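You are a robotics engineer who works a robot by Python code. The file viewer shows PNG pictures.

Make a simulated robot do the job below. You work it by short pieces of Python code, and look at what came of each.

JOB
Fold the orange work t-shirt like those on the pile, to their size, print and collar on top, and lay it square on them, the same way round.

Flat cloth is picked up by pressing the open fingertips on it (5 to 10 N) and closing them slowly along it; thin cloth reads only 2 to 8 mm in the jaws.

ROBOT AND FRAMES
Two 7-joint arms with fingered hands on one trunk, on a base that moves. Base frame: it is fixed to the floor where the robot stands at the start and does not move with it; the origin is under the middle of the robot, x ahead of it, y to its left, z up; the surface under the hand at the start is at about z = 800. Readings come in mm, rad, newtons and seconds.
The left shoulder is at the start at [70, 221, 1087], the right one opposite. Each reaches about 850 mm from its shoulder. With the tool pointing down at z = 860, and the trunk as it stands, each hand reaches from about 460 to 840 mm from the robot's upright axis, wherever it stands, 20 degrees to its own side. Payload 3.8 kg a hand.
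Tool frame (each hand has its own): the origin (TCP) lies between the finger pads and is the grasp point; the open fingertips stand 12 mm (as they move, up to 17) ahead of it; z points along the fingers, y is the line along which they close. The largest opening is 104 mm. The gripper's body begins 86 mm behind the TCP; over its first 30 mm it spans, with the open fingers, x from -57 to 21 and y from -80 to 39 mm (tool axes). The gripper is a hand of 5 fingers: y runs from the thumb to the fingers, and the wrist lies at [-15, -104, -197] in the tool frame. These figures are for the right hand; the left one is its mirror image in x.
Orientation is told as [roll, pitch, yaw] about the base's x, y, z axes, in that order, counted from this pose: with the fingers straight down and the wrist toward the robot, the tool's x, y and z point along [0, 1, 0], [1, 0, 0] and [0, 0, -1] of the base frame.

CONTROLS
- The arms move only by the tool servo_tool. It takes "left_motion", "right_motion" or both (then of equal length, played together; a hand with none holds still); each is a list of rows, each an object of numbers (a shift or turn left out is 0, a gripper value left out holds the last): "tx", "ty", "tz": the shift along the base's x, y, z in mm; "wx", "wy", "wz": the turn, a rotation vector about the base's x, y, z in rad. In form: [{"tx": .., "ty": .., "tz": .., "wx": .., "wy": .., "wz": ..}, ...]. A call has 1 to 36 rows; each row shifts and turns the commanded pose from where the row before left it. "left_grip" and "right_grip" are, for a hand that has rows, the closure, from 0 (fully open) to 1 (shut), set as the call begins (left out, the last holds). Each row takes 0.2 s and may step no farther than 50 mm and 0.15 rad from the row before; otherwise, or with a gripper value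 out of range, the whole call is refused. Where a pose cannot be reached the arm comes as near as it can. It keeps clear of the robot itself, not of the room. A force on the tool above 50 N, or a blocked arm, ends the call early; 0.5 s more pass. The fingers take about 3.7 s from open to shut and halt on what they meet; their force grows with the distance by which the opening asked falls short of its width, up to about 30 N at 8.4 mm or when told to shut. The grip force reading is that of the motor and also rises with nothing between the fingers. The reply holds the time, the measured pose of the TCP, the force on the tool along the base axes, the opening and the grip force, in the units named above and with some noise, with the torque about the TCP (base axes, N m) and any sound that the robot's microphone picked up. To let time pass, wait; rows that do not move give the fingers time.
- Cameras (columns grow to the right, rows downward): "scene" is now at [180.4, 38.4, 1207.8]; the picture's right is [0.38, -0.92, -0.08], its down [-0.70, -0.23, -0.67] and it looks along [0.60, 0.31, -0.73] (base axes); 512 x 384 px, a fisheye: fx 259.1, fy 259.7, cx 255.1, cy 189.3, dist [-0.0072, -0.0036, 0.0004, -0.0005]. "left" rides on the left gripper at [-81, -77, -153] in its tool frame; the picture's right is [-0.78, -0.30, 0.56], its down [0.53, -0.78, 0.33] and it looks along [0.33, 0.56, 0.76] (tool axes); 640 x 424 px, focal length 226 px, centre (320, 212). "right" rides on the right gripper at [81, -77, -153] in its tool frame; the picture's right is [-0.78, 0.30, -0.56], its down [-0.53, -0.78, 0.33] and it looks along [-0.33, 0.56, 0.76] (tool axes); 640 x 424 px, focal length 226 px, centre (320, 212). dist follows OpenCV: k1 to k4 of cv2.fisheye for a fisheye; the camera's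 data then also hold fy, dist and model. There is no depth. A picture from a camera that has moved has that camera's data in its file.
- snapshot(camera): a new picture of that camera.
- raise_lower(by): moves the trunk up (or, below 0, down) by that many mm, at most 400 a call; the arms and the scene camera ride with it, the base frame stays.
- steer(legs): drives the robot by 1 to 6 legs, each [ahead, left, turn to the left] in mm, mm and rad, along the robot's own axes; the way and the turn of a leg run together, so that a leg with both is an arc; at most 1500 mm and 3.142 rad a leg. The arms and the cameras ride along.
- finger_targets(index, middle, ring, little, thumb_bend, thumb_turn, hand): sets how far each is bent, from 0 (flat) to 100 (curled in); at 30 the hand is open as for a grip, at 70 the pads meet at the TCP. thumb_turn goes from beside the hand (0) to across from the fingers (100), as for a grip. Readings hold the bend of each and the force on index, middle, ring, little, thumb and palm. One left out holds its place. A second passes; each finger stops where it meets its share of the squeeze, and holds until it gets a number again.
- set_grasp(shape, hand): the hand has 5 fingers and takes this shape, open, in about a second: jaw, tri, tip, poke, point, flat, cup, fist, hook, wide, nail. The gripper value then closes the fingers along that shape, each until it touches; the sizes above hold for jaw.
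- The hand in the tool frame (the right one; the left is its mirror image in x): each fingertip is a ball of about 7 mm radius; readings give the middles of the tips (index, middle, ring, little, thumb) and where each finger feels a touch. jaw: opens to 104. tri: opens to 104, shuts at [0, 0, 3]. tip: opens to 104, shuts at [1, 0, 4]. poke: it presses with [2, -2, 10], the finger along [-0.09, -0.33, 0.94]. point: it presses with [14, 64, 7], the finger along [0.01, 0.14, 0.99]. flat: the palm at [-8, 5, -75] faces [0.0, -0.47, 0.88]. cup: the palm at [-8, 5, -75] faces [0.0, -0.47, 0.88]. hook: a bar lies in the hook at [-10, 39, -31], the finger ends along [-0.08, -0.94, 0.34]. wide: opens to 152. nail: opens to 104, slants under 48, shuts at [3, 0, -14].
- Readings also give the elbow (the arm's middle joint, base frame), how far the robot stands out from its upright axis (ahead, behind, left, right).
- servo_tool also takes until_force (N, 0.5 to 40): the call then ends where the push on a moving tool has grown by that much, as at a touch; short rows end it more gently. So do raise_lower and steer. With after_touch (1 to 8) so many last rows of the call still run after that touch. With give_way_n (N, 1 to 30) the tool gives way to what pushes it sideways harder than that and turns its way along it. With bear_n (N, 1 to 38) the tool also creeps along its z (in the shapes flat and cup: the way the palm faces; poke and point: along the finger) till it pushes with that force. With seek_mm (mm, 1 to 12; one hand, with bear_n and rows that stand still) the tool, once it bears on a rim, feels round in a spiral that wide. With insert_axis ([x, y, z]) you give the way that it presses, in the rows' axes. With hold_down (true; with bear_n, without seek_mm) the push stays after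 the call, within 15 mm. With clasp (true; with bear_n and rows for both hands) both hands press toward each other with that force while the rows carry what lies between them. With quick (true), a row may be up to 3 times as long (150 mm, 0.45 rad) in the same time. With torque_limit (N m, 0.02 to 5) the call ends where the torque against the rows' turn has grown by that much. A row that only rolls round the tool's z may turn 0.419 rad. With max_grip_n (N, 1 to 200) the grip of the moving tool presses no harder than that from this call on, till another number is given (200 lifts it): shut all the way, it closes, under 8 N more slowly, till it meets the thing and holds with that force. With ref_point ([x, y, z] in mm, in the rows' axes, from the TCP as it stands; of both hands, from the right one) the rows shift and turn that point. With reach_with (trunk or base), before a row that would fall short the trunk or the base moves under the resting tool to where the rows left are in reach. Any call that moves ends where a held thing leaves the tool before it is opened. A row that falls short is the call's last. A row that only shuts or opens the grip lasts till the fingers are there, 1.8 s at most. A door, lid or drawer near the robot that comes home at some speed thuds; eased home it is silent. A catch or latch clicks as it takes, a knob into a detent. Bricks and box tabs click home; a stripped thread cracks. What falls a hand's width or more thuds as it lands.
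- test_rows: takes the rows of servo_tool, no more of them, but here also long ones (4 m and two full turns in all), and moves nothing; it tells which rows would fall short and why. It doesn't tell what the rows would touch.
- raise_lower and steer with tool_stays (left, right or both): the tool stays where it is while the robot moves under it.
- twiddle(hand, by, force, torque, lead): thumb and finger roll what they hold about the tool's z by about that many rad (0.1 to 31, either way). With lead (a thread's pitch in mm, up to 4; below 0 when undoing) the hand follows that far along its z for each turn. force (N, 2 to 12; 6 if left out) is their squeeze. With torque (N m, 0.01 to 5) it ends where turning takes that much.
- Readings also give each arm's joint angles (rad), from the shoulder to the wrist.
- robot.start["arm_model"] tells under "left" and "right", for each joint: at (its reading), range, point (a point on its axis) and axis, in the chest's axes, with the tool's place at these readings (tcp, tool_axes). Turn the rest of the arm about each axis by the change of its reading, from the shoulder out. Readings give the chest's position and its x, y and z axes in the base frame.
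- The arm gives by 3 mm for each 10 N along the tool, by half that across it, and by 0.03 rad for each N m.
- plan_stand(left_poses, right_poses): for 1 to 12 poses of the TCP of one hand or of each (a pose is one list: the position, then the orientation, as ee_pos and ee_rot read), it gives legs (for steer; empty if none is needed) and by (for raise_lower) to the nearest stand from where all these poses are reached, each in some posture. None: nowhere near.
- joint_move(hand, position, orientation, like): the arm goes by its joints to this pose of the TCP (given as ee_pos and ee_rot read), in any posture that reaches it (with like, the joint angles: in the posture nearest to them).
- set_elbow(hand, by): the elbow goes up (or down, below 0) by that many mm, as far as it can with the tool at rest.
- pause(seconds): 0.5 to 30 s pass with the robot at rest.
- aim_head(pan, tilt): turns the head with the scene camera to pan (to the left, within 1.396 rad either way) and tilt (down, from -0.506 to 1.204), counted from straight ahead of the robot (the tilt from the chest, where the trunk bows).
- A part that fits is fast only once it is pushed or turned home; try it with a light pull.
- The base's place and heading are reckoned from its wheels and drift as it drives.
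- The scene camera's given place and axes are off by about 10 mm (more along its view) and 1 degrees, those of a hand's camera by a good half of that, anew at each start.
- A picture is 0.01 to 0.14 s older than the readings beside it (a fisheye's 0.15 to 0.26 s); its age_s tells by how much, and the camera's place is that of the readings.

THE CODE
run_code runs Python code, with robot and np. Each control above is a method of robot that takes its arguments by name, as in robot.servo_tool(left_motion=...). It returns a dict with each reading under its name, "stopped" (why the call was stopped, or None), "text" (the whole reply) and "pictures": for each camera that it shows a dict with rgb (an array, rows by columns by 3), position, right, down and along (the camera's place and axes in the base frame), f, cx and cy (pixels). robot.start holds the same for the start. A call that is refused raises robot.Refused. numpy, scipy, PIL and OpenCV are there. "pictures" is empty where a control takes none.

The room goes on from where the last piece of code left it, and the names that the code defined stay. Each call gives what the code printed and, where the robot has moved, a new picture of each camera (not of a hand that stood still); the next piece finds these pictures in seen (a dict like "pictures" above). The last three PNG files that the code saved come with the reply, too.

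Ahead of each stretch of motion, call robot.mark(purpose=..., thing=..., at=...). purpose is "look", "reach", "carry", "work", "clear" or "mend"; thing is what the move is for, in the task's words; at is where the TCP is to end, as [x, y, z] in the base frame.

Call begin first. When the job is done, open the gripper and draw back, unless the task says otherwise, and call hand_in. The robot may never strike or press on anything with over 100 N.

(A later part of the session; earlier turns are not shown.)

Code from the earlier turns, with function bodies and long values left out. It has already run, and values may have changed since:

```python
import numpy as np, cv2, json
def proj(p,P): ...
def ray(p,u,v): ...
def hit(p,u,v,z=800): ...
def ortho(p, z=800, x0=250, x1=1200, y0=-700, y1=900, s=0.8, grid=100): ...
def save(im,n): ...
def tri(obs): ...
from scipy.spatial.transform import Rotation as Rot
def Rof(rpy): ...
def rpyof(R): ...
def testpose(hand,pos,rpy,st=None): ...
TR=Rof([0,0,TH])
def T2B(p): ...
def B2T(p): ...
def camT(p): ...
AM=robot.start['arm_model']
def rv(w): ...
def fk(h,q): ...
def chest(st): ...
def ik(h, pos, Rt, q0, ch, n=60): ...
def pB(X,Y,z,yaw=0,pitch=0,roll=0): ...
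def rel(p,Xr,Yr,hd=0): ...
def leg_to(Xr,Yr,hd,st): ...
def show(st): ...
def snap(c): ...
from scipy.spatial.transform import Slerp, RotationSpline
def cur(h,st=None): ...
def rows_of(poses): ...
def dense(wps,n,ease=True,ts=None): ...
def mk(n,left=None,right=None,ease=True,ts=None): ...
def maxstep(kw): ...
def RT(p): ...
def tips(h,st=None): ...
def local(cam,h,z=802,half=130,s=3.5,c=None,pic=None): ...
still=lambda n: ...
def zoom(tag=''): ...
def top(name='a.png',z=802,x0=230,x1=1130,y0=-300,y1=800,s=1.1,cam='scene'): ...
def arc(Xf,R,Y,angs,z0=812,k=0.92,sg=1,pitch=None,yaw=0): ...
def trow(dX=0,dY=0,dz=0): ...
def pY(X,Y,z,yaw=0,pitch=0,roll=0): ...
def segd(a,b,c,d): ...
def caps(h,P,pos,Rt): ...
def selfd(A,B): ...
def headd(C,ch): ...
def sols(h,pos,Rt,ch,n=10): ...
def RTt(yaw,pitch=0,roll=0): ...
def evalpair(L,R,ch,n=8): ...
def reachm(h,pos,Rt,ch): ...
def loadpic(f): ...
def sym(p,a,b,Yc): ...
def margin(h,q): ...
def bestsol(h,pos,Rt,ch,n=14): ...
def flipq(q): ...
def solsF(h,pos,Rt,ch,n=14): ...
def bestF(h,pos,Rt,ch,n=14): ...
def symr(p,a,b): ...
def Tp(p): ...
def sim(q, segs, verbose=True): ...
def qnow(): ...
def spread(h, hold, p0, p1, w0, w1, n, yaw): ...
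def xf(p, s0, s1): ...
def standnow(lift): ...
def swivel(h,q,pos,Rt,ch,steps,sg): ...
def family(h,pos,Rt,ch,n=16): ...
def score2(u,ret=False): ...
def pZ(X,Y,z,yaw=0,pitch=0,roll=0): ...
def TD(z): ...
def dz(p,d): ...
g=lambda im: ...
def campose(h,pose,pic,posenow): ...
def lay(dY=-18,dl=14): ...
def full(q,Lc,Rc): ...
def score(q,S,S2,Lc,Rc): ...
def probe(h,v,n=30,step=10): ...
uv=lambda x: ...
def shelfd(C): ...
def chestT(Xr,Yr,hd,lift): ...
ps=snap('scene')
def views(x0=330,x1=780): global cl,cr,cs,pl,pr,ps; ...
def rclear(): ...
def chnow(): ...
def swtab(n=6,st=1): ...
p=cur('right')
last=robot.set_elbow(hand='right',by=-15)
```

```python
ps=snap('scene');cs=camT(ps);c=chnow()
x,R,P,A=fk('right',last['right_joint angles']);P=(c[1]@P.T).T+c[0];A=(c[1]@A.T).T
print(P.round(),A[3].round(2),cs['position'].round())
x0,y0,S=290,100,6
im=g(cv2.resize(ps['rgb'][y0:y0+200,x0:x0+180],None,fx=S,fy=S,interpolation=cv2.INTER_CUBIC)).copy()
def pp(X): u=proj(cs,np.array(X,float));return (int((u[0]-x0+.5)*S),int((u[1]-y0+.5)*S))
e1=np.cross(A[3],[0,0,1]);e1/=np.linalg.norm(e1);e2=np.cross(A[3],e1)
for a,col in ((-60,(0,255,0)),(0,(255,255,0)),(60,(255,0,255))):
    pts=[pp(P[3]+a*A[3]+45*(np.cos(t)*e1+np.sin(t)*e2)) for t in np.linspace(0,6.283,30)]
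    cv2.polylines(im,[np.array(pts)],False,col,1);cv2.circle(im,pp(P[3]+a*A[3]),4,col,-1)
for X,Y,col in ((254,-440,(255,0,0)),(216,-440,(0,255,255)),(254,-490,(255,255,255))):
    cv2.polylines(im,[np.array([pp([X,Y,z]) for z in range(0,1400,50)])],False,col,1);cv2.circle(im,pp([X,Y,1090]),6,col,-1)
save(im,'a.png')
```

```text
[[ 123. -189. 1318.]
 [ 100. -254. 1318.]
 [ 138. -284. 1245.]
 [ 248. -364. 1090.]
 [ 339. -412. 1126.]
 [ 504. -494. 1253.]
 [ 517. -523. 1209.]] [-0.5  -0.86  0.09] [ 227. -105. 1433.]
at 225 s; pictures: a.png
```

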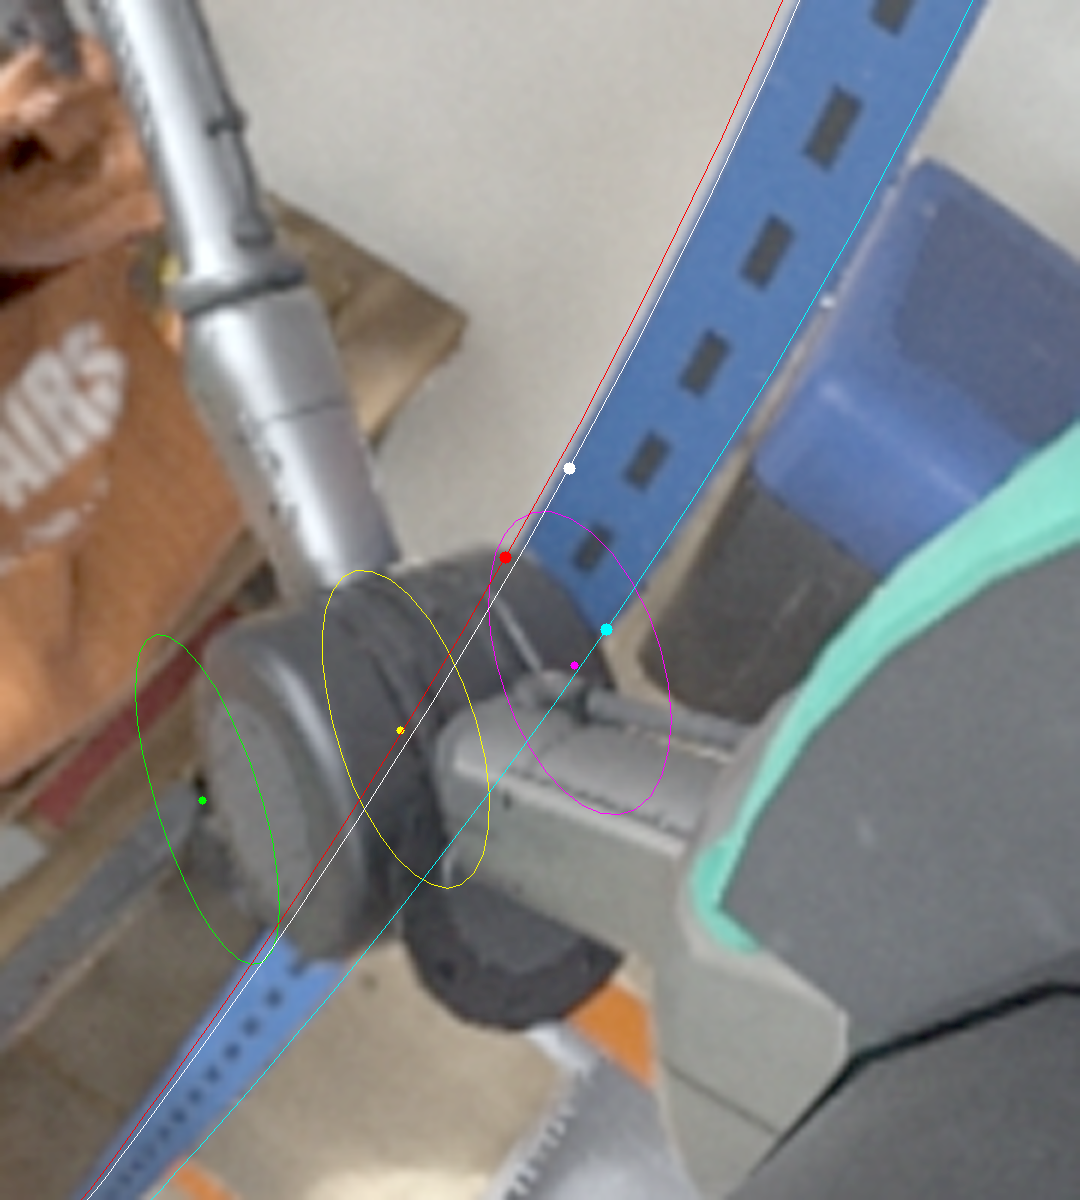

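```python
D=[('right',[0.492,0.524,-0.38,1.384,1.094,-1.194,-0.857],[0.548,0.572,-0.363,1.63,0.995,-1.312,-0.548]),
('right',[0.572,0.555,-0.38,1.539,1.012,-1.281,-0.623],[0.752,0.569,-0.37,1.77,0.885,-1.524,-0.22]),
('right',[0.752,0.569,-0.37,1.77,0.885,-1.524,-0.22],[0.752,0.595,-0.433,1.712,0.916,-1.468,-0.22]),
('right',[0.752,0.595,-0.433,1.712,0.916,-1.468,-0.22],[0.497,0.873,-0.323,2.033,0.253,-1.922,0.695]),
('right',[0.401,0.237,0.07,2.037,-0.391,-1.874,0.087],[0.543,0.262,0.059,2.039,-0.396,-2.002,0.021]),
('right',[0.609,-0.136,0.265,2.037,-0.773,-1.801,-0.3],[0.515,0.052,0.311,1.991,-0.637,-1.946,-0.365]),
('right',[0.545,-0.04,0.363,1.991,-0.726,-1.89,-0.436],[0.513,0.014,0.319,2.108,-0.677,-1.897,-0.401]),
('right',[0.513,0.014,0.319,2.108,-0.677,-1.897,-0.401],[0.567,0.216,0.059,1.607,-0.229,-1.669,0.068]),
('left',[0.456,0.012,-1.258,1.669,-0.265,-1.707,1.429],[0.461,0.106,-1.126,1.995,-0.187,-1.742,1.389]),
('left',[0.461,0.106,-1.126,1.995,-0.187,-1.742,1.389],[0.553,-0.058,-1.29,1.562,-0.183,-1.765,1.532]),
('left',[0.552,-0.056,-1.29,1.56,-0.183,-1.763,1.534],[0.665,-0.054,-1.354,1.587,-0.066,-1.85,1.641]),
('left',[0.665,-0.054,-1.354,1.587,-0.066,-1.85,1.641],[0.763,-0.058,-1.491,1.492,-0.01,-1.787,1.766]),
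('left',[0.754,-0.077,-1.529,1.443,-0.072,-1.778,1.789],[0.784,0.129,-1.386,1.836,0.037,-1.756,1.721]),
('left',[0.784,0.129,-1.386,1.836,0.037,-1.756,1.721],[0.848,0.23,-1.117,2.166,0.241,-1.78,1.662]),
('left',[0.848,0.23,-1.117,2.166,0.241,-1.78,1.662],[0.443,-0.003,-0.869,2.129,-0.096,-1.768,1.248]),
('left',[0.443,-0.003,-0.869,2.129,-0.096,-1.768,1.248],[0.661,0.04,-0.976,1.866,0.382,-1.213,1.196]),
('left',[0.658,0.042,-0.976,1.868,0.382,-1.21,1.197],[0.78,0.044,-0.981,1.885,0.459,-1.274,1.265]),
('left',[0.78,0.044,-0.981,1.887,0.457,-1.276,1.265],[0.674,0.012,-1.073,1.829,0.414,-1.096,1.25]),
('left',[0.674,0.012,-1.073,1.827,0.414,-1.094,1.248],[0.696,0.003,-1.056,1.859,0.438,-1.105,1.234]),
('left',[0.696,0.003,-1.056,1.859,0.438,-1.105,1.234],[0.74,0.056,-1.005,1.489,0.588,-0.916,1.025])]
I=(np.zeros(3),np.eye(3))
def swang(h,P):
    s,e,w=P[1],P[3],P[5];a=(w-s)/np.linalg.norm(w-s);d=np.array([0,0,-1.]);d-=a*(d@a);d/=np.linalg.norm(d);o=np.cross(a,d)*(1 if h=='left' else -1)
    return np.arctan2((e-s)@o,(e-s)@d)
def jac(h,q):
    x,R,P,A=fk(h,q);return np.vstack([np.cross(A,x-P).T/300,A.T])
for h,qa,qb in D:
    qa,qb=np.array(qa),np.array(qb);xa,Ra_,Pa,_=fk(h,qa);xb,Rb_,Pb,_=fk(h,qb);q=qa.copy()
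    sl=Slerp([0,1],Rot.from_matrix([Ra_,Rb_]))
    for u_ in np.linspace(0,1,12)[1:]: q,_,_,P=ik(h,xa+(xb-xa)*u_,sl(u_).as_matrix(),q,I)
    qm=(qa+qb)/2;nv=np.linalg.svd(jac(h,qm))[2][-1];nv*=np.sign(nv[1])
    man=lambda q:np.sqrt(np.linalg.det(jac(h,q)@jac(h,q).T))
    print(h[0],'dist',round(np.linalg.norm(xb-xa)),'drift',round((qb-q)@nv,2),'sw a,pred,b',round(swang(h,Pa),2),round(swang(h,P),2),round(swang(h,Pb),2),'el a',Pa[3].round(),'b',Pb[3].round(),'dman',round((man(qm+.05*nv)-man(qm))/.05,2))
print(robot.start['left_joint angles'],robot.start['right_joint angles'])
```

```text
r dist 96 drift 0.01 sw a,pred,b 0.68 0.68 0.68 el a [ 186. -358. -214.] b [ 194. -370. -200.] dman -0.46
r dist 138 drift 0.01 sw a,pred,b 0.68 0.66 0.66 el a [ 200. -366. -198.] b [ 232. -370. -165.] dman -0.41
r dist 29 drift 0.08 sw a,pred,b 0.66 0.67 0.72 el a [ 232. -370. -165.] b [ 229. -375. -163.] dman -0.36
r dist 226 drift -0.03 sw a,pred,b 0.72 0.93 0.91 el a [ 229. -375. -163.] b [ 157. -439. -158.] dman -0.34
r dist 54 drift 0.16 sw a,pred,b 0.19 0.1 0.19 el a [ 177. -292. -249.] b [ 210. -298. -226.] dman -0.21
r dist 79 drift 0.2 sw a,pred,b -0.26 -0.24 -0.11 el a [ 229. -189. -222.] b [ 208. -245. -239.] dman 0.02
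r dist 32 drift 0.09 sw a,pred,b -0.22 -0.2 -0.14 el a [ 215. -220. -235.] b [ 207. -235. -240.] dman -0.01
r dist 180 drift 0.56 sw a,pred,b -0.14 -0.25 0.15 el a [ 207. -235. -240.] b [ 218. -285. -224.] dman -0.1
l dist 96 drift -0.01 sw a,pred,b 0.5 0.49 0.49 el a [ 177.  196. -258.] b [ 182.  225. -257.] dman 0.13
l dist 92 drift 0.15 sw a,pred,b 0.49 0.47 0.57 el a [ 182.  225. -257.] b [ 199.  176. -242.] dman 0.12
l dist 23 drift 0.21 sw a,pred,b 0.57 0.56 0.7 el a [ 199.  176. -242.] b [ 224.  176. -224.] dman 0.1
l dist 26 drift 0.19 sw a,pred,b 0.7 0.74 0.87 el a [ 224.  176. -224.] b [ 242.  175. -208.] dman 0.05
l dist 78 drift -0.01 sw a,pred,b 0.88 0.87 0.86 el a [ 238.  169. -209.] b [ 251.  230. -204.] dman 0.03
l dist 142 drift 0.01 sw a,pred,b 0.86 0.83 0.84 el a [ 251.  230. -204.] b [ 266.  262. -182.] dman 0.02
l dist 21 drift -0.75 sw a,pred,b 0.84 0.82 0.33 el a [ 266.  262. -182.] b [ 182.  198. -255.] dman 0.04
l dist 122 drift 0.34 sw a,pred,b 0.33 0.3 0.56 el a [ 182.  198. -255.] b [ 233.  208. -221.] dman 0.08
l dist 39 drift 0.11 sw a,pred,b 0.56 0.56 0.65 el a [ 232.  209. -221.] b [ 257.  209. -196.] dman -0.05
l dist 72 drift -0.01 sw a,pred,b 0.65 0.6 0.6 el a [ 257.  209. -196.] b [ 233.  198. -219.] dman -0.07
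l dist 26 drift -0.0 sw a,pred,b 0.6 0.6 0.6 el a [ 233.  198. -219.] b [ 238.  196. -215.] dman -0.09
l dist 159 drift -0.02 sw a,pred,b 0.6 0.68 0.66 el a [ 238.  196. -215.] b [ 249.  212. -205.] dman -0.17
[-0.279, 1.131, 1.206, 2.136, 1.436, -1.702, 0.147] [1.932, 0.208, -1.253, 1.497, -2.084, 1.716, -1.965]
at 225 s; pictures: none, as the robot has not moved
```

```python
ST=[([0.658,0.042,-0.976,1.868,0.382,-1.21,1.197],[0.401,0.237,0.07,2.037,-0.391,-1.874,0.087]),
([0.78,0.044,-0.981,1.885,0.459,-1.274,1.265],[0.543,0.262,0.059,2.039,-0.396,-2.002,0.021]),
([0.74,0.056,-1.005,1.489,0.588,-0.916,1.025],[0.567,0.216,0.059,1.607,-0.229,-1.669,0.068]),
([0.674,0.012,-1.073,1.829,0.414,-1.096,1.25],[0.515,0.052,0.311,1.991,-0.637,-1.946,-0.365]),
([0.696,0.003,-1.056,1.859,0.438,-1.105,1.234],[0.513,0.014,0.319,2.108,-0.677,-1.897,-0.401]),
([0.661,0.04,-0.976,1.866,0.382,-1.213,1.196],[0.497,0.873,-0.323,2.033,0.253,-1.922,0.695])]
for ql,qr in ST:
    xl,Rl,Pl,_=fk('left',ql);xr,Rr,Pr,_=fk('right',qr);CL=caps('left',Pl,xl,Rl);C=caps('right',Pr,xr,Rr)
    print(qr[1],{k2:round(segd(*C['fo'][:2],c_,d_)) for k2,(c_,d_,s) in CL.items()},{k2:round(segd(*C['el'][:2],c_,d_)) for k2,(c_,d_,s) in CL.items() if k2 in('fo','wr','ha')},Pr[2].round(),Pr[3].round(),Pr[5].round())
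print(AM['right']['range'].round(2).tolist())
```

```text
0.237 {'up': 499, 'el': 499, 'fo': 226, 'wr': 226, 'ha': 163, 'fi': 159, 'cam': 130} {'fo': 337, 'wr': 337, 'ha': 293} [  73. -242.  -78.] [ 177. -292. -249.] [ 411. -284.  -17.]
0.262 {'up': 506, 'el': 506, 'fo': 228, 'wr': 228, 'ha': 165, 'fi': 157, 'cam': 131} {'fo': 336, 'wr': 336, 'ha': 278} [  83. -244.  -72.] [ 210. -298. -226.] [ 409. -284.   37.]
0.216 {'up': 499, 'el': 499, 'fo': 245, 'wr': 245, 'ha': 205, 'fi': 209, 'cam': 143} {'fo': 319, 'wr': 319, 'ha': 303} [  86. -240.  -72.] [ 218. -285. -224.] [ 501. -308.  -59.]
0.052 {'up': 445, 'el': 445, 'fo': 205, 'wr': 205, 'ha': 131, 'fi': 124, 'cam': 127} {'fo': 251, 'wr': 251, 'ha': 203} [  83. -226.  -76.] [ 208. -245. -239.] [ 411. -335.    4.]
0.014 {'up': 432, 'el': 432, 'fo': 202, 'wr': 202, 'ha': 127, 'fi': 119, 'cam': 124} {'fo': 257, 'wr': 257, 'ha': 208} [  83. -222.  -76.] [ 207. -235. -240.] [ 382. -326.   23.]
0.873 {'up': 562, 'el': 563, 'fo': 239, 'wr': 239, 'ha': 184, 'fi': 181, 'cam': 142} {'fo': 430, 'wr': 430, 'ha': 385} [  67. -288.  -49.] [ 157. -439. -158.] [ 412. -285.  -17.]
[[-1.15, 2.97], [-0.4, 2.57], [-2.57, 2.57], [0.03, 2.51], [-2.86, 2.86], [-2.01, 2.01], [-3.0, 3.0]]
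at 225 s; pictures: none, as the robot has not moved
```

```python
def postd(A,r):
    dx=A[:,0]-254;dy=A[:,1]+438
    d=np.where((dx<0)&(dy<0),np.maximum(dx,dy),np.hypot(np.maximum(dx,0),np.maximum(dy,0)));return d.min()-r
TT=np.linspace(0,6.283,16)[:,None];LL=np.linspace(0,1,14)[:,None]
def gap(q,c):
    x,R,P,A=fk('right',q);P=(c[1]@P.T).T+c[0];A=(c[1]@A.T).T
    e1=np.cross(A[3],[0,0,1]);e1/=np.linalg.norm(e1);e2=np.cross(A[3],e1)
    rim=np.vstack([P[3]+a*A[3]+45*(np.cos(TT)*e1+np.sin(TT)*e2) for a in (-45,0,45)])
    ua=A[2]*np.sign(A[2]@(P[3]-P[1]));end=P[1]+ua*(ua@(P[3]-P[1]))
    return min(postd(rim,0),postd(P[1]+(end-P[1])*LL,45),postd(P[3]+(P[5]-P[3])*LL,42),postd(P[5][None],55))
def ikb(h,pos,Rt,q,c,smin=.2):
    q,ep,er,P=ik(h,pos,Rt,q,c)
    for i in range(8):
        s=swang(h,fk(h,q)[2])
        if s>=smin-.005: break
        nv=np.linalg.svd(jac(h,q))[2][-1];ds=(swang(h,fk(h,q+.02*nv)[2])-s)/.02
        q,ep,er,P=ik(h,pos,Rt,q+nv*np.clip((smin-s)/ds,-.3,.3),c)
    return q,ep,er,P
def sim2(q,segs,verbose=True,smin=.2):
    q={h:np.array(v,float) for h,v in q.items()};W=[]
    for s0,s1,Ls,Rs in segs:
        n=len(Ls);w=dict(mg=9,err=0,self=1e9);G=[]
        for i in range(n):
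            s=np.array(s0)+(np.array(s1)-np.array(s0))*i/max(n-1,1);c=chestT(*s);C={};E={}
            for h,p in (('left',Ls[i]),('right',Rs[i])):
                pos,Rt=Tp(p);q[h],ep,er,P=ikb(h,pos,Rt,q[h],c,smin);C[h]=caps(h,P,pos,Rt);E[h]=P[3]
                w['mg']=min(w['mg'],margin(h,q[h]));w['err']=max(w['err'],ep+300*er)
            G.append(round(gap(q['right'],c)));w['self']=min(w['self'],selfd(C['left'],C['right']))
        W.append((w,G))
        if verbose: print({k:round(float(v),2) for k,v in w.items()},G,'\n   L',q['left'].round(2),E['left'].round(),' R',q['right'].round(2),E['right'].round())
    return q,W
print('gap now',gap(last['right_joint angles'],chnow()))
F=standnow(215);L0,R0=cur('left'),cur('right')
A3=pY(675,-401,885,-.45,.1,-.5);B3=pY(700,-583,888,-.55,.12,-.15)
for S1 in [(160,-41,-.345),(160,-10,-.345),(160,-10,-.2),(160,-20,-.15),(160,10,-.25),(160,-41,-.1)]:
  for lf in (90,):
    a=S1+(215,);b=S1+(lf,)
    q,W=sim2(qnow(),[(F,a,dense([L0,L0],3),dense([R0,R0],3)),(a,b,dense([L0,L0],3),dense([R0,R0],3)),(b,b,dense([L0,A3],5),dense([R0,B3],5))],False)
    print(S1,lf,[(round(w['mg'],2),round(w['err']),round(w['self']),G) for w,G in W],q['left'][3].round(2),q['right'][3].round(2))
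```

```text
gap now 15.079684226898136
(160, -41, -0.345) 90 [(np.float64(0.34), 0, 73, [-6, -6, -6, -6]), (np.float64(0.03), 0, 73, [-6, -8, -7, 4]), (np.float64(0.03), 0, 66, [4, -9, -2, 7, 18, 28])] 0.98 0.86
(160, -10, -0.345) 90 [(np.float64(0.34), 0, 71, [-6, -1, 5, 11]), (np.float64(0.08), 0, 71, [11, 4, 3, -1]), (np.float64(0.08), 0, 66, [-1, 4, 11, 24, 35, 49])] 0.76 0.69
(160, -10, -0.2) 90 [(np.float64(0.2), 0, 72, [-6, -3, 1, 6]), (np.float64(0.03), 0, 72, [6, 0, 0, 29]), (np.float64(0.03), 15, 66, [29, 7, 14, 23, 36, 47])] 0.52 0.99
(160, -20, -0.15) 90 [(np.float64(0.18), 0, 73, [-6, -6, -4, -2]), (np.float64(0.03), 0, 63, [-2, -1, 0, 69]), (np.float64(0.03), 21, 63, [69, 1, 9, 21, 32, 43])] 0.57 1.1
(160, 10, -0.25) 90 [(np.float64(0.18), 0, 67, [-6, 1, 10, 18]), (np.float64(0.07), 0, 67, [18, 12, 10, 8]), (np.float64(0.05), 20, 63, [8, 13, 21, 33, 46, 59])] 0.5 0.8
(160, -41, -0.1) 90 [(np.float64(0.2), 0, 73, [-6, -6, -9, -11]), (np.float64(0.04), 0, 50, [-11, -13, -12, 91]), (np.float64(0.03), 16, 50, [91, 30, 5, 14, 25, 32])] 0.6 1.24
at 225 s; pictures: none, as the robot has not moved
```

```python
res=[]
for yaw,rol,pit in [(-1.1,-.5,.05),(-1.1,-.65,.05),(-1.25,-.5,0),(-1.25,-.65,0),(-.95,-.6,.05),(-1.1,-.6,-.15),(-1.1,-.75,-.1),(-.9,-.75,0),(-1.3,-.6,-.2)]:
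    A2=pY(545,-405,1008,-.62,0,-.78);B2=pY(567,-586,1028,yaw,pit,rol)
    A2b=pY(610,-403,940,-.6,0,-.75);B2b=pY(635,-584,955,yaw,pit,rol)
    A3=pY(675,-401,885,-.55,0,-.7);B3=pY(700,-583,888,yaw+.1,pit,rol+.1)
    q,W=sim2(qnow(),[(F,F,dense([L0,A2],3),dense([R0,B2],3)),(F,F,dense([A2,A2b,A3],6),dense([B2,B2b,B3],6))],False)
    print((yaw,rol,pit),[(round(float(w['mg']),2),round(w['err']),round(w['self']),G) for w,G in W],q['left'][3].round(2),q['right'].round(2))
```

```text
(-1.1, -0.5, 0.05) [(0.29, 0, 48, [-6, 1, 13, 24]), (0.11, 70, 45, [24, 33, 46, 68, 69, 69, 69])] 0.36 [ 1.1   0.03 -0.17  0.23 -0.56 -1.03  0.8 ]
(-1.1, -0.65, 0.05) [(0.27, 0, 35, [-6, 0, 16, 29]), (0.11, 98, 31, [29, 40, 63, 66, 71, 71, 72])] 0.36 [ 0.97  0.01 -0.14  0.47 -0.66 -1.17  0.7 ]
(-1.25, -0.5, 0) [(0.26, 0, 40, [-6, 3, 20, 34]), (0.11, 82, 39, [34, 41, 58, 71, 72, 73, 73])] 0.36 [ 1.1   0.01 -0.17  0.23 -0.62 -1.1   0.97]
(-1.25, -0.65, 0) [(0.24, 0, 29, [-6, 2, 21, 41]), (0.11, 109, 26, [41, 56, 71, 74, 76, 77, 77])] 0.36 [ 1.06 -0.01 -0.17  0.3  -0.7  -1.19  0.91]
(-0.95, -0.6, 0.05) [(0.32, 0, 42, [-6, -1, 7, 17]), (0.11, 66, 37, [17, 24, 39, 70, 70, 70, 71])] 0.36 [ 1.07  0.02 -0.2   0.26 -0.59 -1.    0.67]
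(-1.1, -0.6, -0.15) [(0.33, 0, 24, [-6, 3, 15, 26]), (0.11, 66, 14, [26, 34, 50, 80, 80, 80, 80])] 0.36 [ 1.06 -0.02 -0.26  0.21 -0.77 -1.03  1.01]
(-1.1, -0.75, -0.1) [(0.28, 0, 18, [-6, 1, 15, 31]), (0.11, 97, 4, [31, 44, 73, 76, 78, 80, 82])] 0.36 [ 0.98 -0.03 -0.18  0.38 -0.85 -1.15  0.85]
(-0.9, -0.75, 0) [(0.34, 0, 24, [-6, -2, 5, 14]), (0.11, 72, 12, [14, 25, 44, 76, 76, 76, 76])] 0.36 [ 1.05 -0.   -0.28  0.26 -0.69 -1.02  0.69]
(-1.3, -0.6, -0.2) [(0.26, 0, 17, [-6, 5, 23, 41]), (0.11, 95, 6, [41, 53, 79, 82, 83, 85, 85])] 0.36 [ 1.06 -0.04 -0.2   0.22 -0.86 -1.16  1.16]
at 225 s; pictures: none, as the robot has not moved
```

```python
A2=pY(540,-405,1010,-.62,0,-.76);B2=pY(560,-586,1033,-1.22,0,-.5)
A2b=pY(590,-404,962,-.6,0,-.72);B2b=pY(615,-585,980,-1.2,-.03,-.45)
A3=pY(672,-401,885,-.5,.08,-.55);B3=pY(698,-583,890,-.8,.1,-.25)
for lf in (110,70):
    S=F[:3]+(lf,);print(lf)
    q,W=sim2(qnow(),[(F,F,dense([L0,A2],4),dense([R0,B2],4)),(F,F,dense([A2,A2b],4),dense([B2,B2b],4)),(F,S,dense([A2b,A2b],4),dense([B2b,B2b],4)),(S,S,dense([A2b,A3],5),dense([B2b,B3],5))])
kw=mk(4,left=[A2],right=[B2],ease=False);print(maxstep(kw),robot.test_rows(**kw)['text'][:80])
```

```text
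110
{'mg': 0.24, 'err': 0.31, 'self': 38.44} [-6, 1, 10, 20, 28] 
   L [ 0.73  0.06 -0.99  1.39  0.68 -0.8   0.93] [ 438.   86. 1108.]  R [ 0.79  0.15 -0.14  1.15 -0.59 -1.77  0.55] [ 295. -367. 1132.]
{'mg': 0.24, 'err': 0.31, 'self': 32.73} [28, 33, 40, 46, 52] 
   L [ 0.79  0.01 -0.99  1.11  0.81 -0.67  0.75] [ 444.   69. 1120.]  R [ 0.95  0.08 -0.18  0.72 -0.59 -1.51  0.76] [ 329. -357. 1167.]
{'mg': 0.23, 'err': 0.09, 'self': 31.25} [52, 50, 48, 47, 47] 
   L [ 0.92  0.07 -0.93  1.42  0.73 -0.95  0.95] [ 479.   74. 1023.]  R [ 1.02  0.12 -0.16  1.07 -0.59 -1.78  0.54] [ 342. -373. 1057.]
{'mg': 0.23, 'err': 0.16, 'self': 34.36} [47, 46, 46, 46, 46, 48] 
   L [ 1.05 -0.07 -0.95  0.92  0.74 -0.87  0.8 ] [ 483.   30. 1056.]  R [ 1.14  0.12 -0.16  0.63 -0.23 -1.27  0.4 ] [ 356. -380. 1089.]
70
{'mg': 0.24, 'err': 0.31, 'self': 38.44} [-6, 1, 10, 20, 28] 
   L [ 0.73  0.06 -0.99  1.39  0.68 -0.8   0.93] [ 438.   86. 1108.]  R [ 0.79  0.15 -0.14  1.15 -0.59 -1.77  0.55] [ 295. -367. 1132.]
{'mg': 0.24, 'err': 0.31, 'self': 32.73} [28, 33, 40, 46, 52] 
   L [ 0.79  0.01 -0.99  1.11  0.81 -0.67  0.75] [ 444.   69. 1120.]  R [ 0.95  0.08 -0.18  0.72 -0.59 -1.51  0.76] [ 329. -357. 1167.]
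{'mg': 0.13, 'err': 0.2, 'self': 31.21} [52, 49, 47, 47, 46] 
   L [ 1.    0.07 -0.9   1.52  0.71 -1.06  1.01] [497.  69. 988.]  R [ 1.08  0.13 -0.16  1.18 -0.6  -1.87  0.46] [ 355. -382. 1019.]
{'mg': 0.13, 'err': 0.23, 'self': 38.08} [46, 46, 45, 44, 43, 43] 
   L [ 1.1  -0.03 -0.93  1.09  0.71 -1.    0.88] [ 502.   38. 1014.]  R [ 1.13  0.15 -0.15  0.86 -0.22 -1.44  0.35] [ 359. -389. 1033.]
{'left_motion': (np.float64(7.1), np.float64(0.015)), 'right_motion': (np.float64(6.9), np.float64(0.13))} every row is in reach
left fingertips at the last pose, as now bent (base frame)
at 225 s; pictures: scene
```

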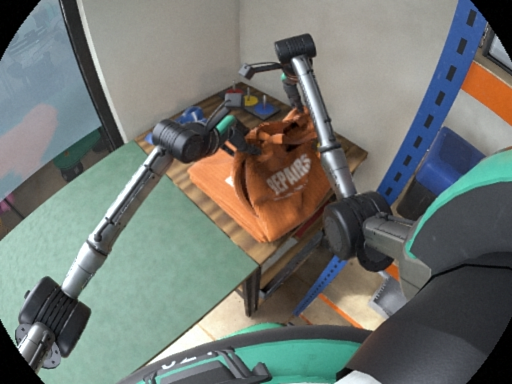

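```python
last=robot.steer(legs=[leg_to(160,-16,-0.345,last)]);show(last);print('gap',gap(last['right_joint angles'],chnow()))
F=standnow(215);L0,R0=cur('left'),cur('right')
A2=pY(545,-398,1005,-.62,0,-.76);B2=pY(566,-579,1028,-1.15,0,-.48)
A2b=pY(588,-404,964,-.6,0,-.72);B2b=pY(612,-585,982,-1.1,-.05,-.42)
S=F[:3]+(70,)
q,W=sim2(qnow(),[(F,F,dense([L0,A2],4),dense([R0,B2],4)),(F,F,dense([A2,A2b],4),dense([B2,B2b],4)),(F,S,dense([A2b,A2b],4),dense([B2b,B2b],4)),(S,S,dense([A2b,A3],5),dense([B2b,B3],5))])
```

```text
t 226.6 stopped None
left T [ 520.1 -379.2 1030. ] rpyT [-0.703 -0.002 -0.625] F [-0.7, -0.8, -0.4] w 0.0 gf 29.7 ff [0.0, 0.0, 0.0, 0.0, 0.0, 0.0] q [0.74, 0.056, -1.005, 1.489, 0.586, -0.916, 1.026] elb [ 441.  108. 1109.]
right T [ 539.2 -560.8 1052.4] rpyT [-0.304  0.077 -0.737] F [-1.3, 0.5, 0.0] w 0.0 gf 30.2 ff [0.1, 0.0, 0.0, 0.0, 0.1, 0.0] q [0.571, 0.173, 0.098, 1.606, -0.274, -1.656, 0.03] elb [ 247. -339. 1090.]
base [162.8 -15.2   0. ] -0.346 chest [ 138.   -6. 1318.] [ 0.991 -0.133 -0.013] [-388.0, 68.0] [600.0, 340.0, 350.0, 430.0]
gap 39.32129325419866
{'mg': 0.33, 'err': 0.38, 'self': 36.46} [20, 22, 29, 38, 44] 
   L [ 0.76 -0.   -1.    1.28  0.69 -0.76  0.91] [ 440.   93. 1114.]  R [ 0.78  0.18 -0.12  1.15 -0.55 -1.68  0.5 ] [ 292. -348. 1130.]
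{'mg': 0.32, 'err': 0.05, 'self': 30.38} [44, 47, 51, 54, 57] 
   L [ 0.83 -0.08 -1.    0.99  0.8  -0.64  0.74] [ 442.   69. 1130.]  R [ 0.86  0.14 -0.14  0.87 -0.55 -1.44  0.64] [ 310. -342. 1147.]
{'mg': 0.22, 'err': 0.15, 'self': 29.74} [57, 54, 54, 52, 54] 
   L [ 1.03 -0.01 -0.91  1.42  0.69 -1.04  1.01] [497.  72. 996.]  R [ 1.03  0.18 -0.12  1.27 -0.54 -1.79  0.37] [ 343. -367. 1008.]
{'mg': 0.22, 'err': 0.24, 'self': 36.4} [54, 54, 55, 57, 58, 61] 
   L [ 1.14 -0.12 -0.93  0.95  0.71 -0.96  0.87] [ 499.   37. 1027.]  R [ 1.18  0.18 -0.14  0.77 -0.19 -1.38  0.32] [ 363. -373. 1046.]
at 227 s; pictures: scene, right, left
```

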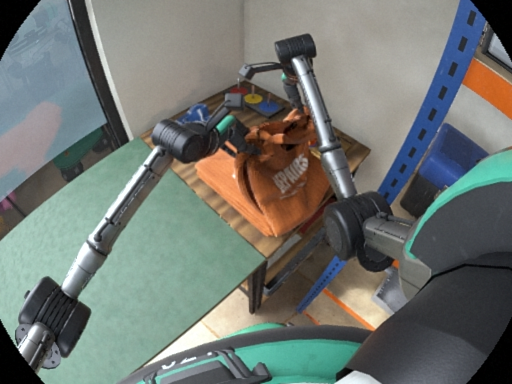

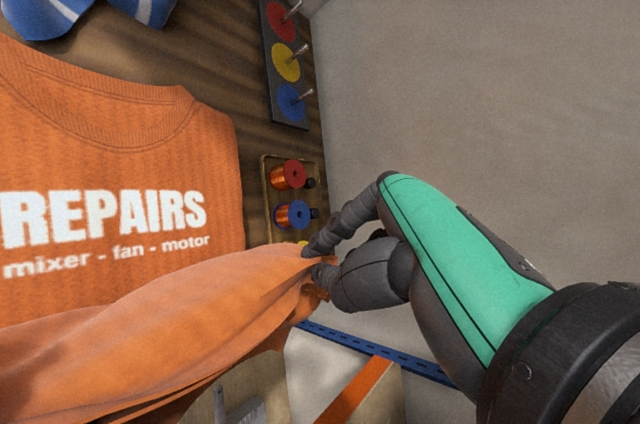

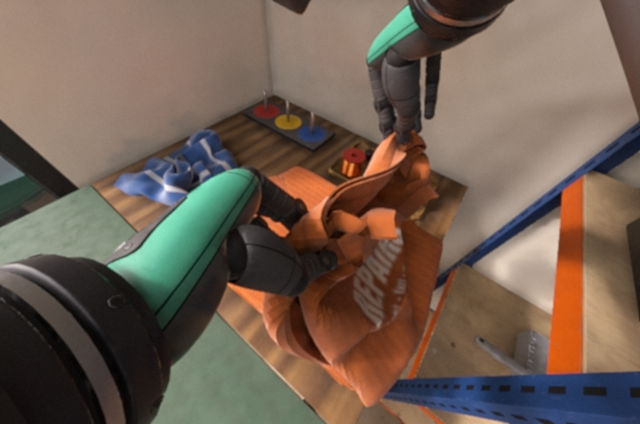

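```python
kw=mk(5,left=[A2],right=[B2],ease=False);print(maxstep(kw),robot.test_rows(**kw)['text'][:60])
last=robot.servo_tool(**kw);gp=gap(last['right_joint angles'],chnow());print('gap',gp,swang('right',fk('right',last['right_joint angles'])[2]))
if gp>30 and last['stopped'] is None:
    kw=mk(6,left=[A2b],right=[B2b]);last=robot.servo_tool(**kw)
show(last);print('gap',gap(last['right_joint angles'],chnow()),swang('right',fk('right',last['right_joint angles'])[2]));rclear();views(350,800)
```

```text
{'left_motion': (np.float64(8.0), np.float64(0.011)), 'right_motion': (np.float64(8.1), np.float64(0.09))} every row is in reach
left fingertips at the last pose, as n
gap 38.06928263917495 0.24433022229790535
t 232.7 stopped None
left T [ 588.2 -403.6  963.5] rpyT [-0.726 -0.002 -0.606] F [-1.1, -0.7, 0.2] w 0.0 gf 30.0 ff [0.1, 0.0, 0.0, 0.0, 0.1, 0.0] q [0.871, -0.038, -1.093, 0.993, 0.874, -0.6, 0.784] elb [ 453.   73. 1138.]
right T [ 611.9 -585.5  981.4] rpyT [-0.417 -0.047 -1.1  ] F [-1.7, 0.7, 0.1] w 0.0 gf 30.1 ff [0.0, 0.0, 0.0, 0.1, 0.0, 0.0] q [0.866, 0.147, -0.168, 0.864, -0.527, -1.44, 0.651] elb [ 309. -346. 1149.]
base [162.8 -15.5   0. ] -0.346 chest [ 137.   -8. 1319.] [ 0.991 -0.133 -0.014] [-388.0, 68.0] [680.0, 340.0, 350.0, 420.0]
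gap 52.594864393676495 0.23035889772435258
shelf 31 self 35
at 233 s; pictures: scene, right, left, a.png
```

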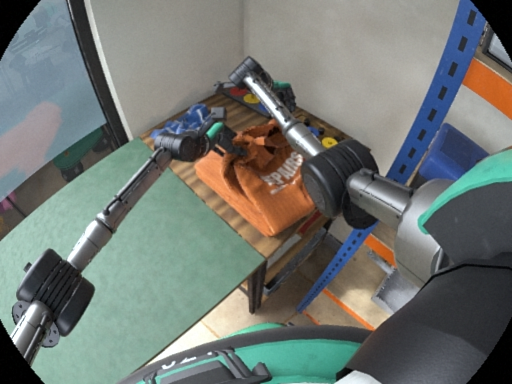

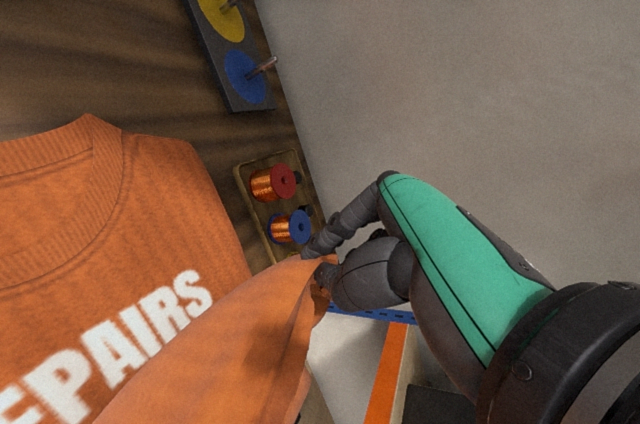

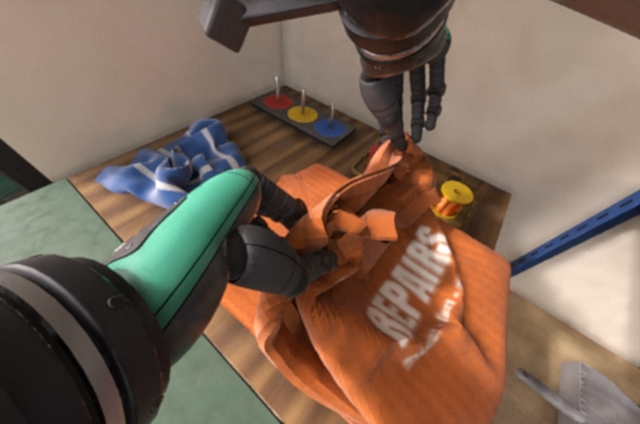

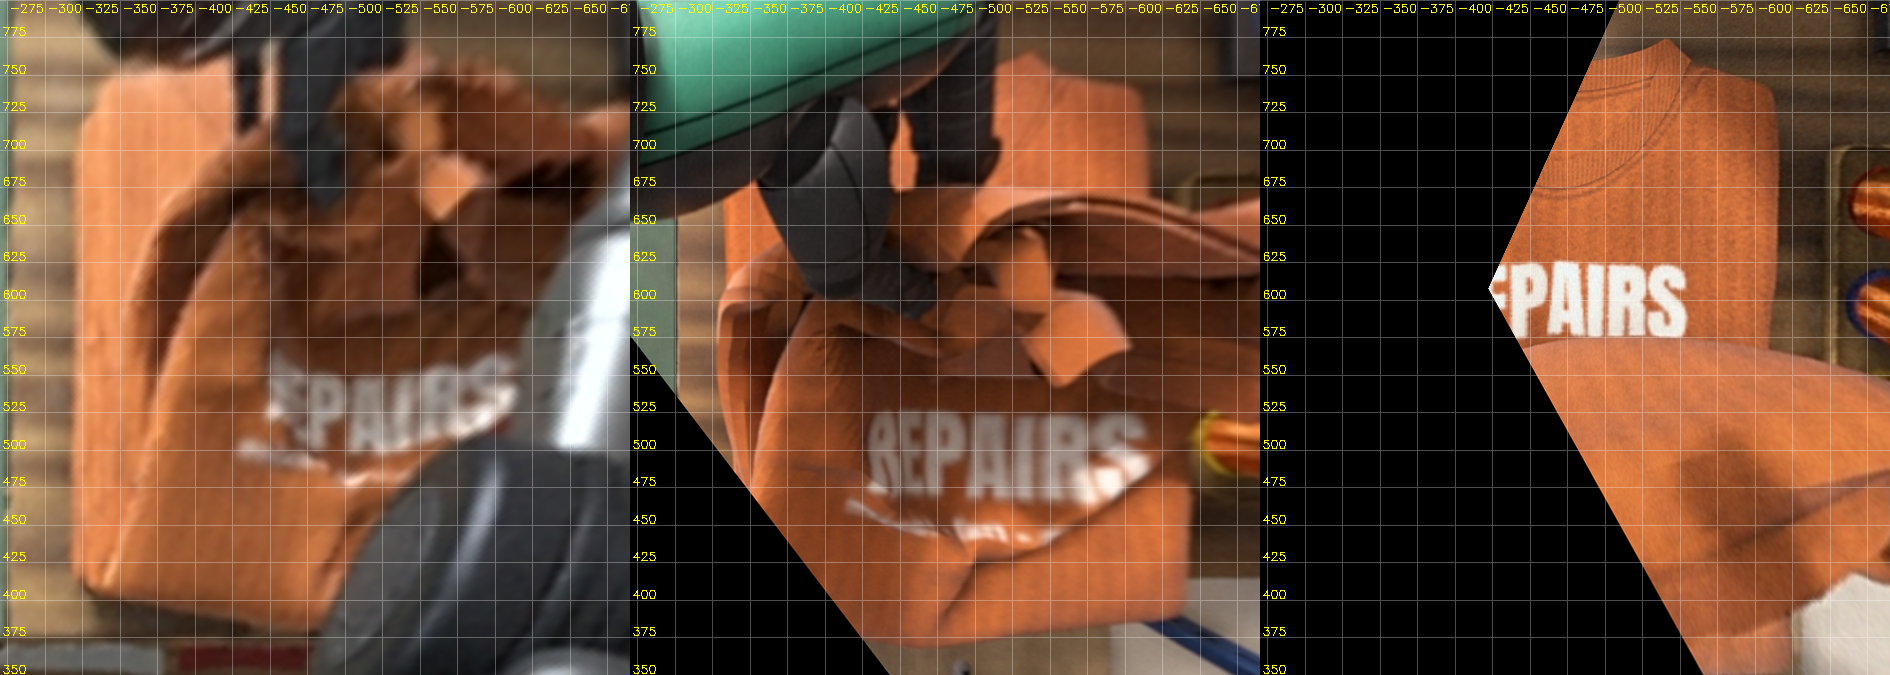

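```python
last=robot.raise_lower(by=-45,tool_stays='both');gp=gap(last['right_joint angles'],chnow());show(last);print('gap',gp,swang('right',fk('right',last['right_joint angles'])[2]))
if gp>38 and last['stopped'] is None:
    last=robot.raise_lower(by=-100,tool_stays='both');gp=gap(last['right_joint angles'],chnow());show(last);print('gap',gp,swang('right',fk('right',last['right_joint angles'])[2]))
rclear()
```

```text
t 234.6 stopped None
left T [ 588.7 -403.9  963.7] rpyT [-0.726 -0.002 -0.606] F [-1.1, -0.7, -0.3] w 0.0 gf 30.0 ff [0.0, 0.0, 0.0, 0.1, 0.1, 0.0] q [0.92, 0.005, -1.07, 1.152, 0.812, -0.719, 0.899] elb [ 469.   81. 1097.]
right T [ 612.6 -585.2  982.1] rpyT [-0.417 -0.049 -1.102] F [-1.6, 0.5, 0.0] w 0.0 gf 30.3 ff [0.1, 0.0, 0.0, 0.1, 0.1, 0.1] q [0.887, 0.166, -0.164, 1.014, -0.51, -1.559, 0.569] elb [ 313. -352. 1103.]
base [162.8 -15.5   0. ] -0.346 chest [ 143.  -10. 1272.] [ 0.99  -0.133 -0.035] [-343.0, 113.0] [680.0, 340.0, 350.0, 420.0]
gap 47.887653235233735 0.23449548486943442
t 237.0 stopped None
left T [ 588.3 -404.   964.8] rpyT [-0.726 -0.003 -0.606] F [-1.0, -0.6, -0.2] w 0.0 gf 30.2 ff [0.0, 0.0, 0.0, 0.0, 0.1, 0.0] q [1.08, 0.045, -0.997, 1.417, 0.764, -0.977, 1.061] elb [ 509.   80. 1012.]
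right T [ 612.1 -585.2  982.5] rpyT [-0.415 -0.047 -1.103] F [-2.0, 0.6, 0.1] w 0.0 gf 30.0 ff [0.0, 0.0, 0.0, 0.0, 0.0, 0.0] q [1.025, 0.195, -0.147, 1.257, -0.506, -1.796, 0.393] elb [ 340. -372. 1012.]
base [162.8 -15.5   0. ] -0.346 chest [ 166.  -18. 1172.] [ 0.984 -0.132 -0.12 ] [-243.0, 213.0] [680.0, 340.0, 350.0, 420.0]
gap 47.84537864996885 0.22820857272603212
shelf 31 self 40
at 237 s; pictures: scene
```

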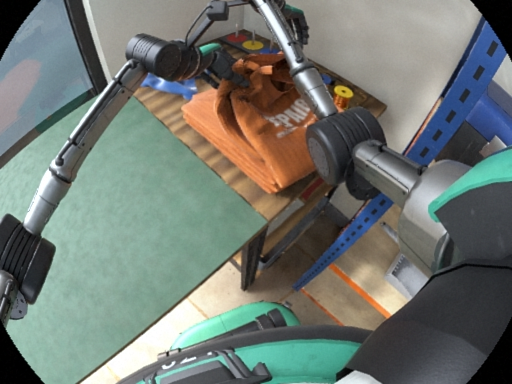

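```python
S=standnow(70)
A3=pY(660,-402,905,-.5,.05,-.58);B3=pY(688,-584,912,-.75,.05,-.25)
q,W=sim2(qnow(),[(S,S,dense([cur('left'),A3],5),dense([cur('right'),B3],5))],smin=.24)
kw=mk(10,left=[A3],right=[B3]);print(maxstep(kw),robot.test_rows(**kw)['text'][:60])
if min(W[0][1])>30:
    last=robot.servo_tool(**kw);show(last);print('gap',gap(last['right_joint angles'],chnow()));rclear();views(350,800)
    save(cv2.resize(ps['rgb'][20:220,160:400],None,fx=5,fy=5,interpolation=cv2.INTER_CUBIC),'b.png')
```

```text
{'mg': 0.2, 'err': 0.17, 'self': 40.91} [46, 46, 45, 45, 45, 46] 
   L [ 1.17 -0.05 -1.03  1.08  0.74 -0.95  0.98] [ 510.   53. 1030.]  R [ 1.09  0.22 -0.15  0.99 -0.15 -1.44  0.27] [ 346. -381. 1024.]
{'left_motion': (np.float64(11.4), np.float64(0.023)), 'right_motion': (np.float64(12.6), np.float64(0.049))} every row is in reach
left fingertips at the last pose, as n
t 240.0 stopped None
left T [ 659.7 -402.4  903.5] rpyT [-0.572  0.051 -0.496] F [-1.4, -0.7, -0.1] w 0.0 gf 29.8 ff [0.0, 0.1, 0.1, 0.0, 0.0, 0.0] q [1.196, -0.023, -1.096, 1.079, 0.785, -0.923, 1.025] elb [ 515.   56. 1039.]
right T [ 688.2 -584.3  910.9] rpyT [-0.251  0.052 -0.749] F [-1.5, 0.3, 0.0] w 0.0 gf 29.8 ff [0.0, 0.0, 0.1, 0.0, 0.1, 0.0] q [1.089, 0.232, -0.187, 0.967, -0.124, -1.433, 0.284] elb [ 344. -383. 1028.]
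base [162.8 -15.5   0. ] -0.346 chest [ 167.  -19. 1171.] [ 0.984 -0.132 -0.121] [-243.0, 213.0] [740.0, 340.0, 350.0, 400.0]
gap 41.936274224257716
shelf 28 self 51
at 241 s; pictures: scene, right, left, a.png, b.png
```

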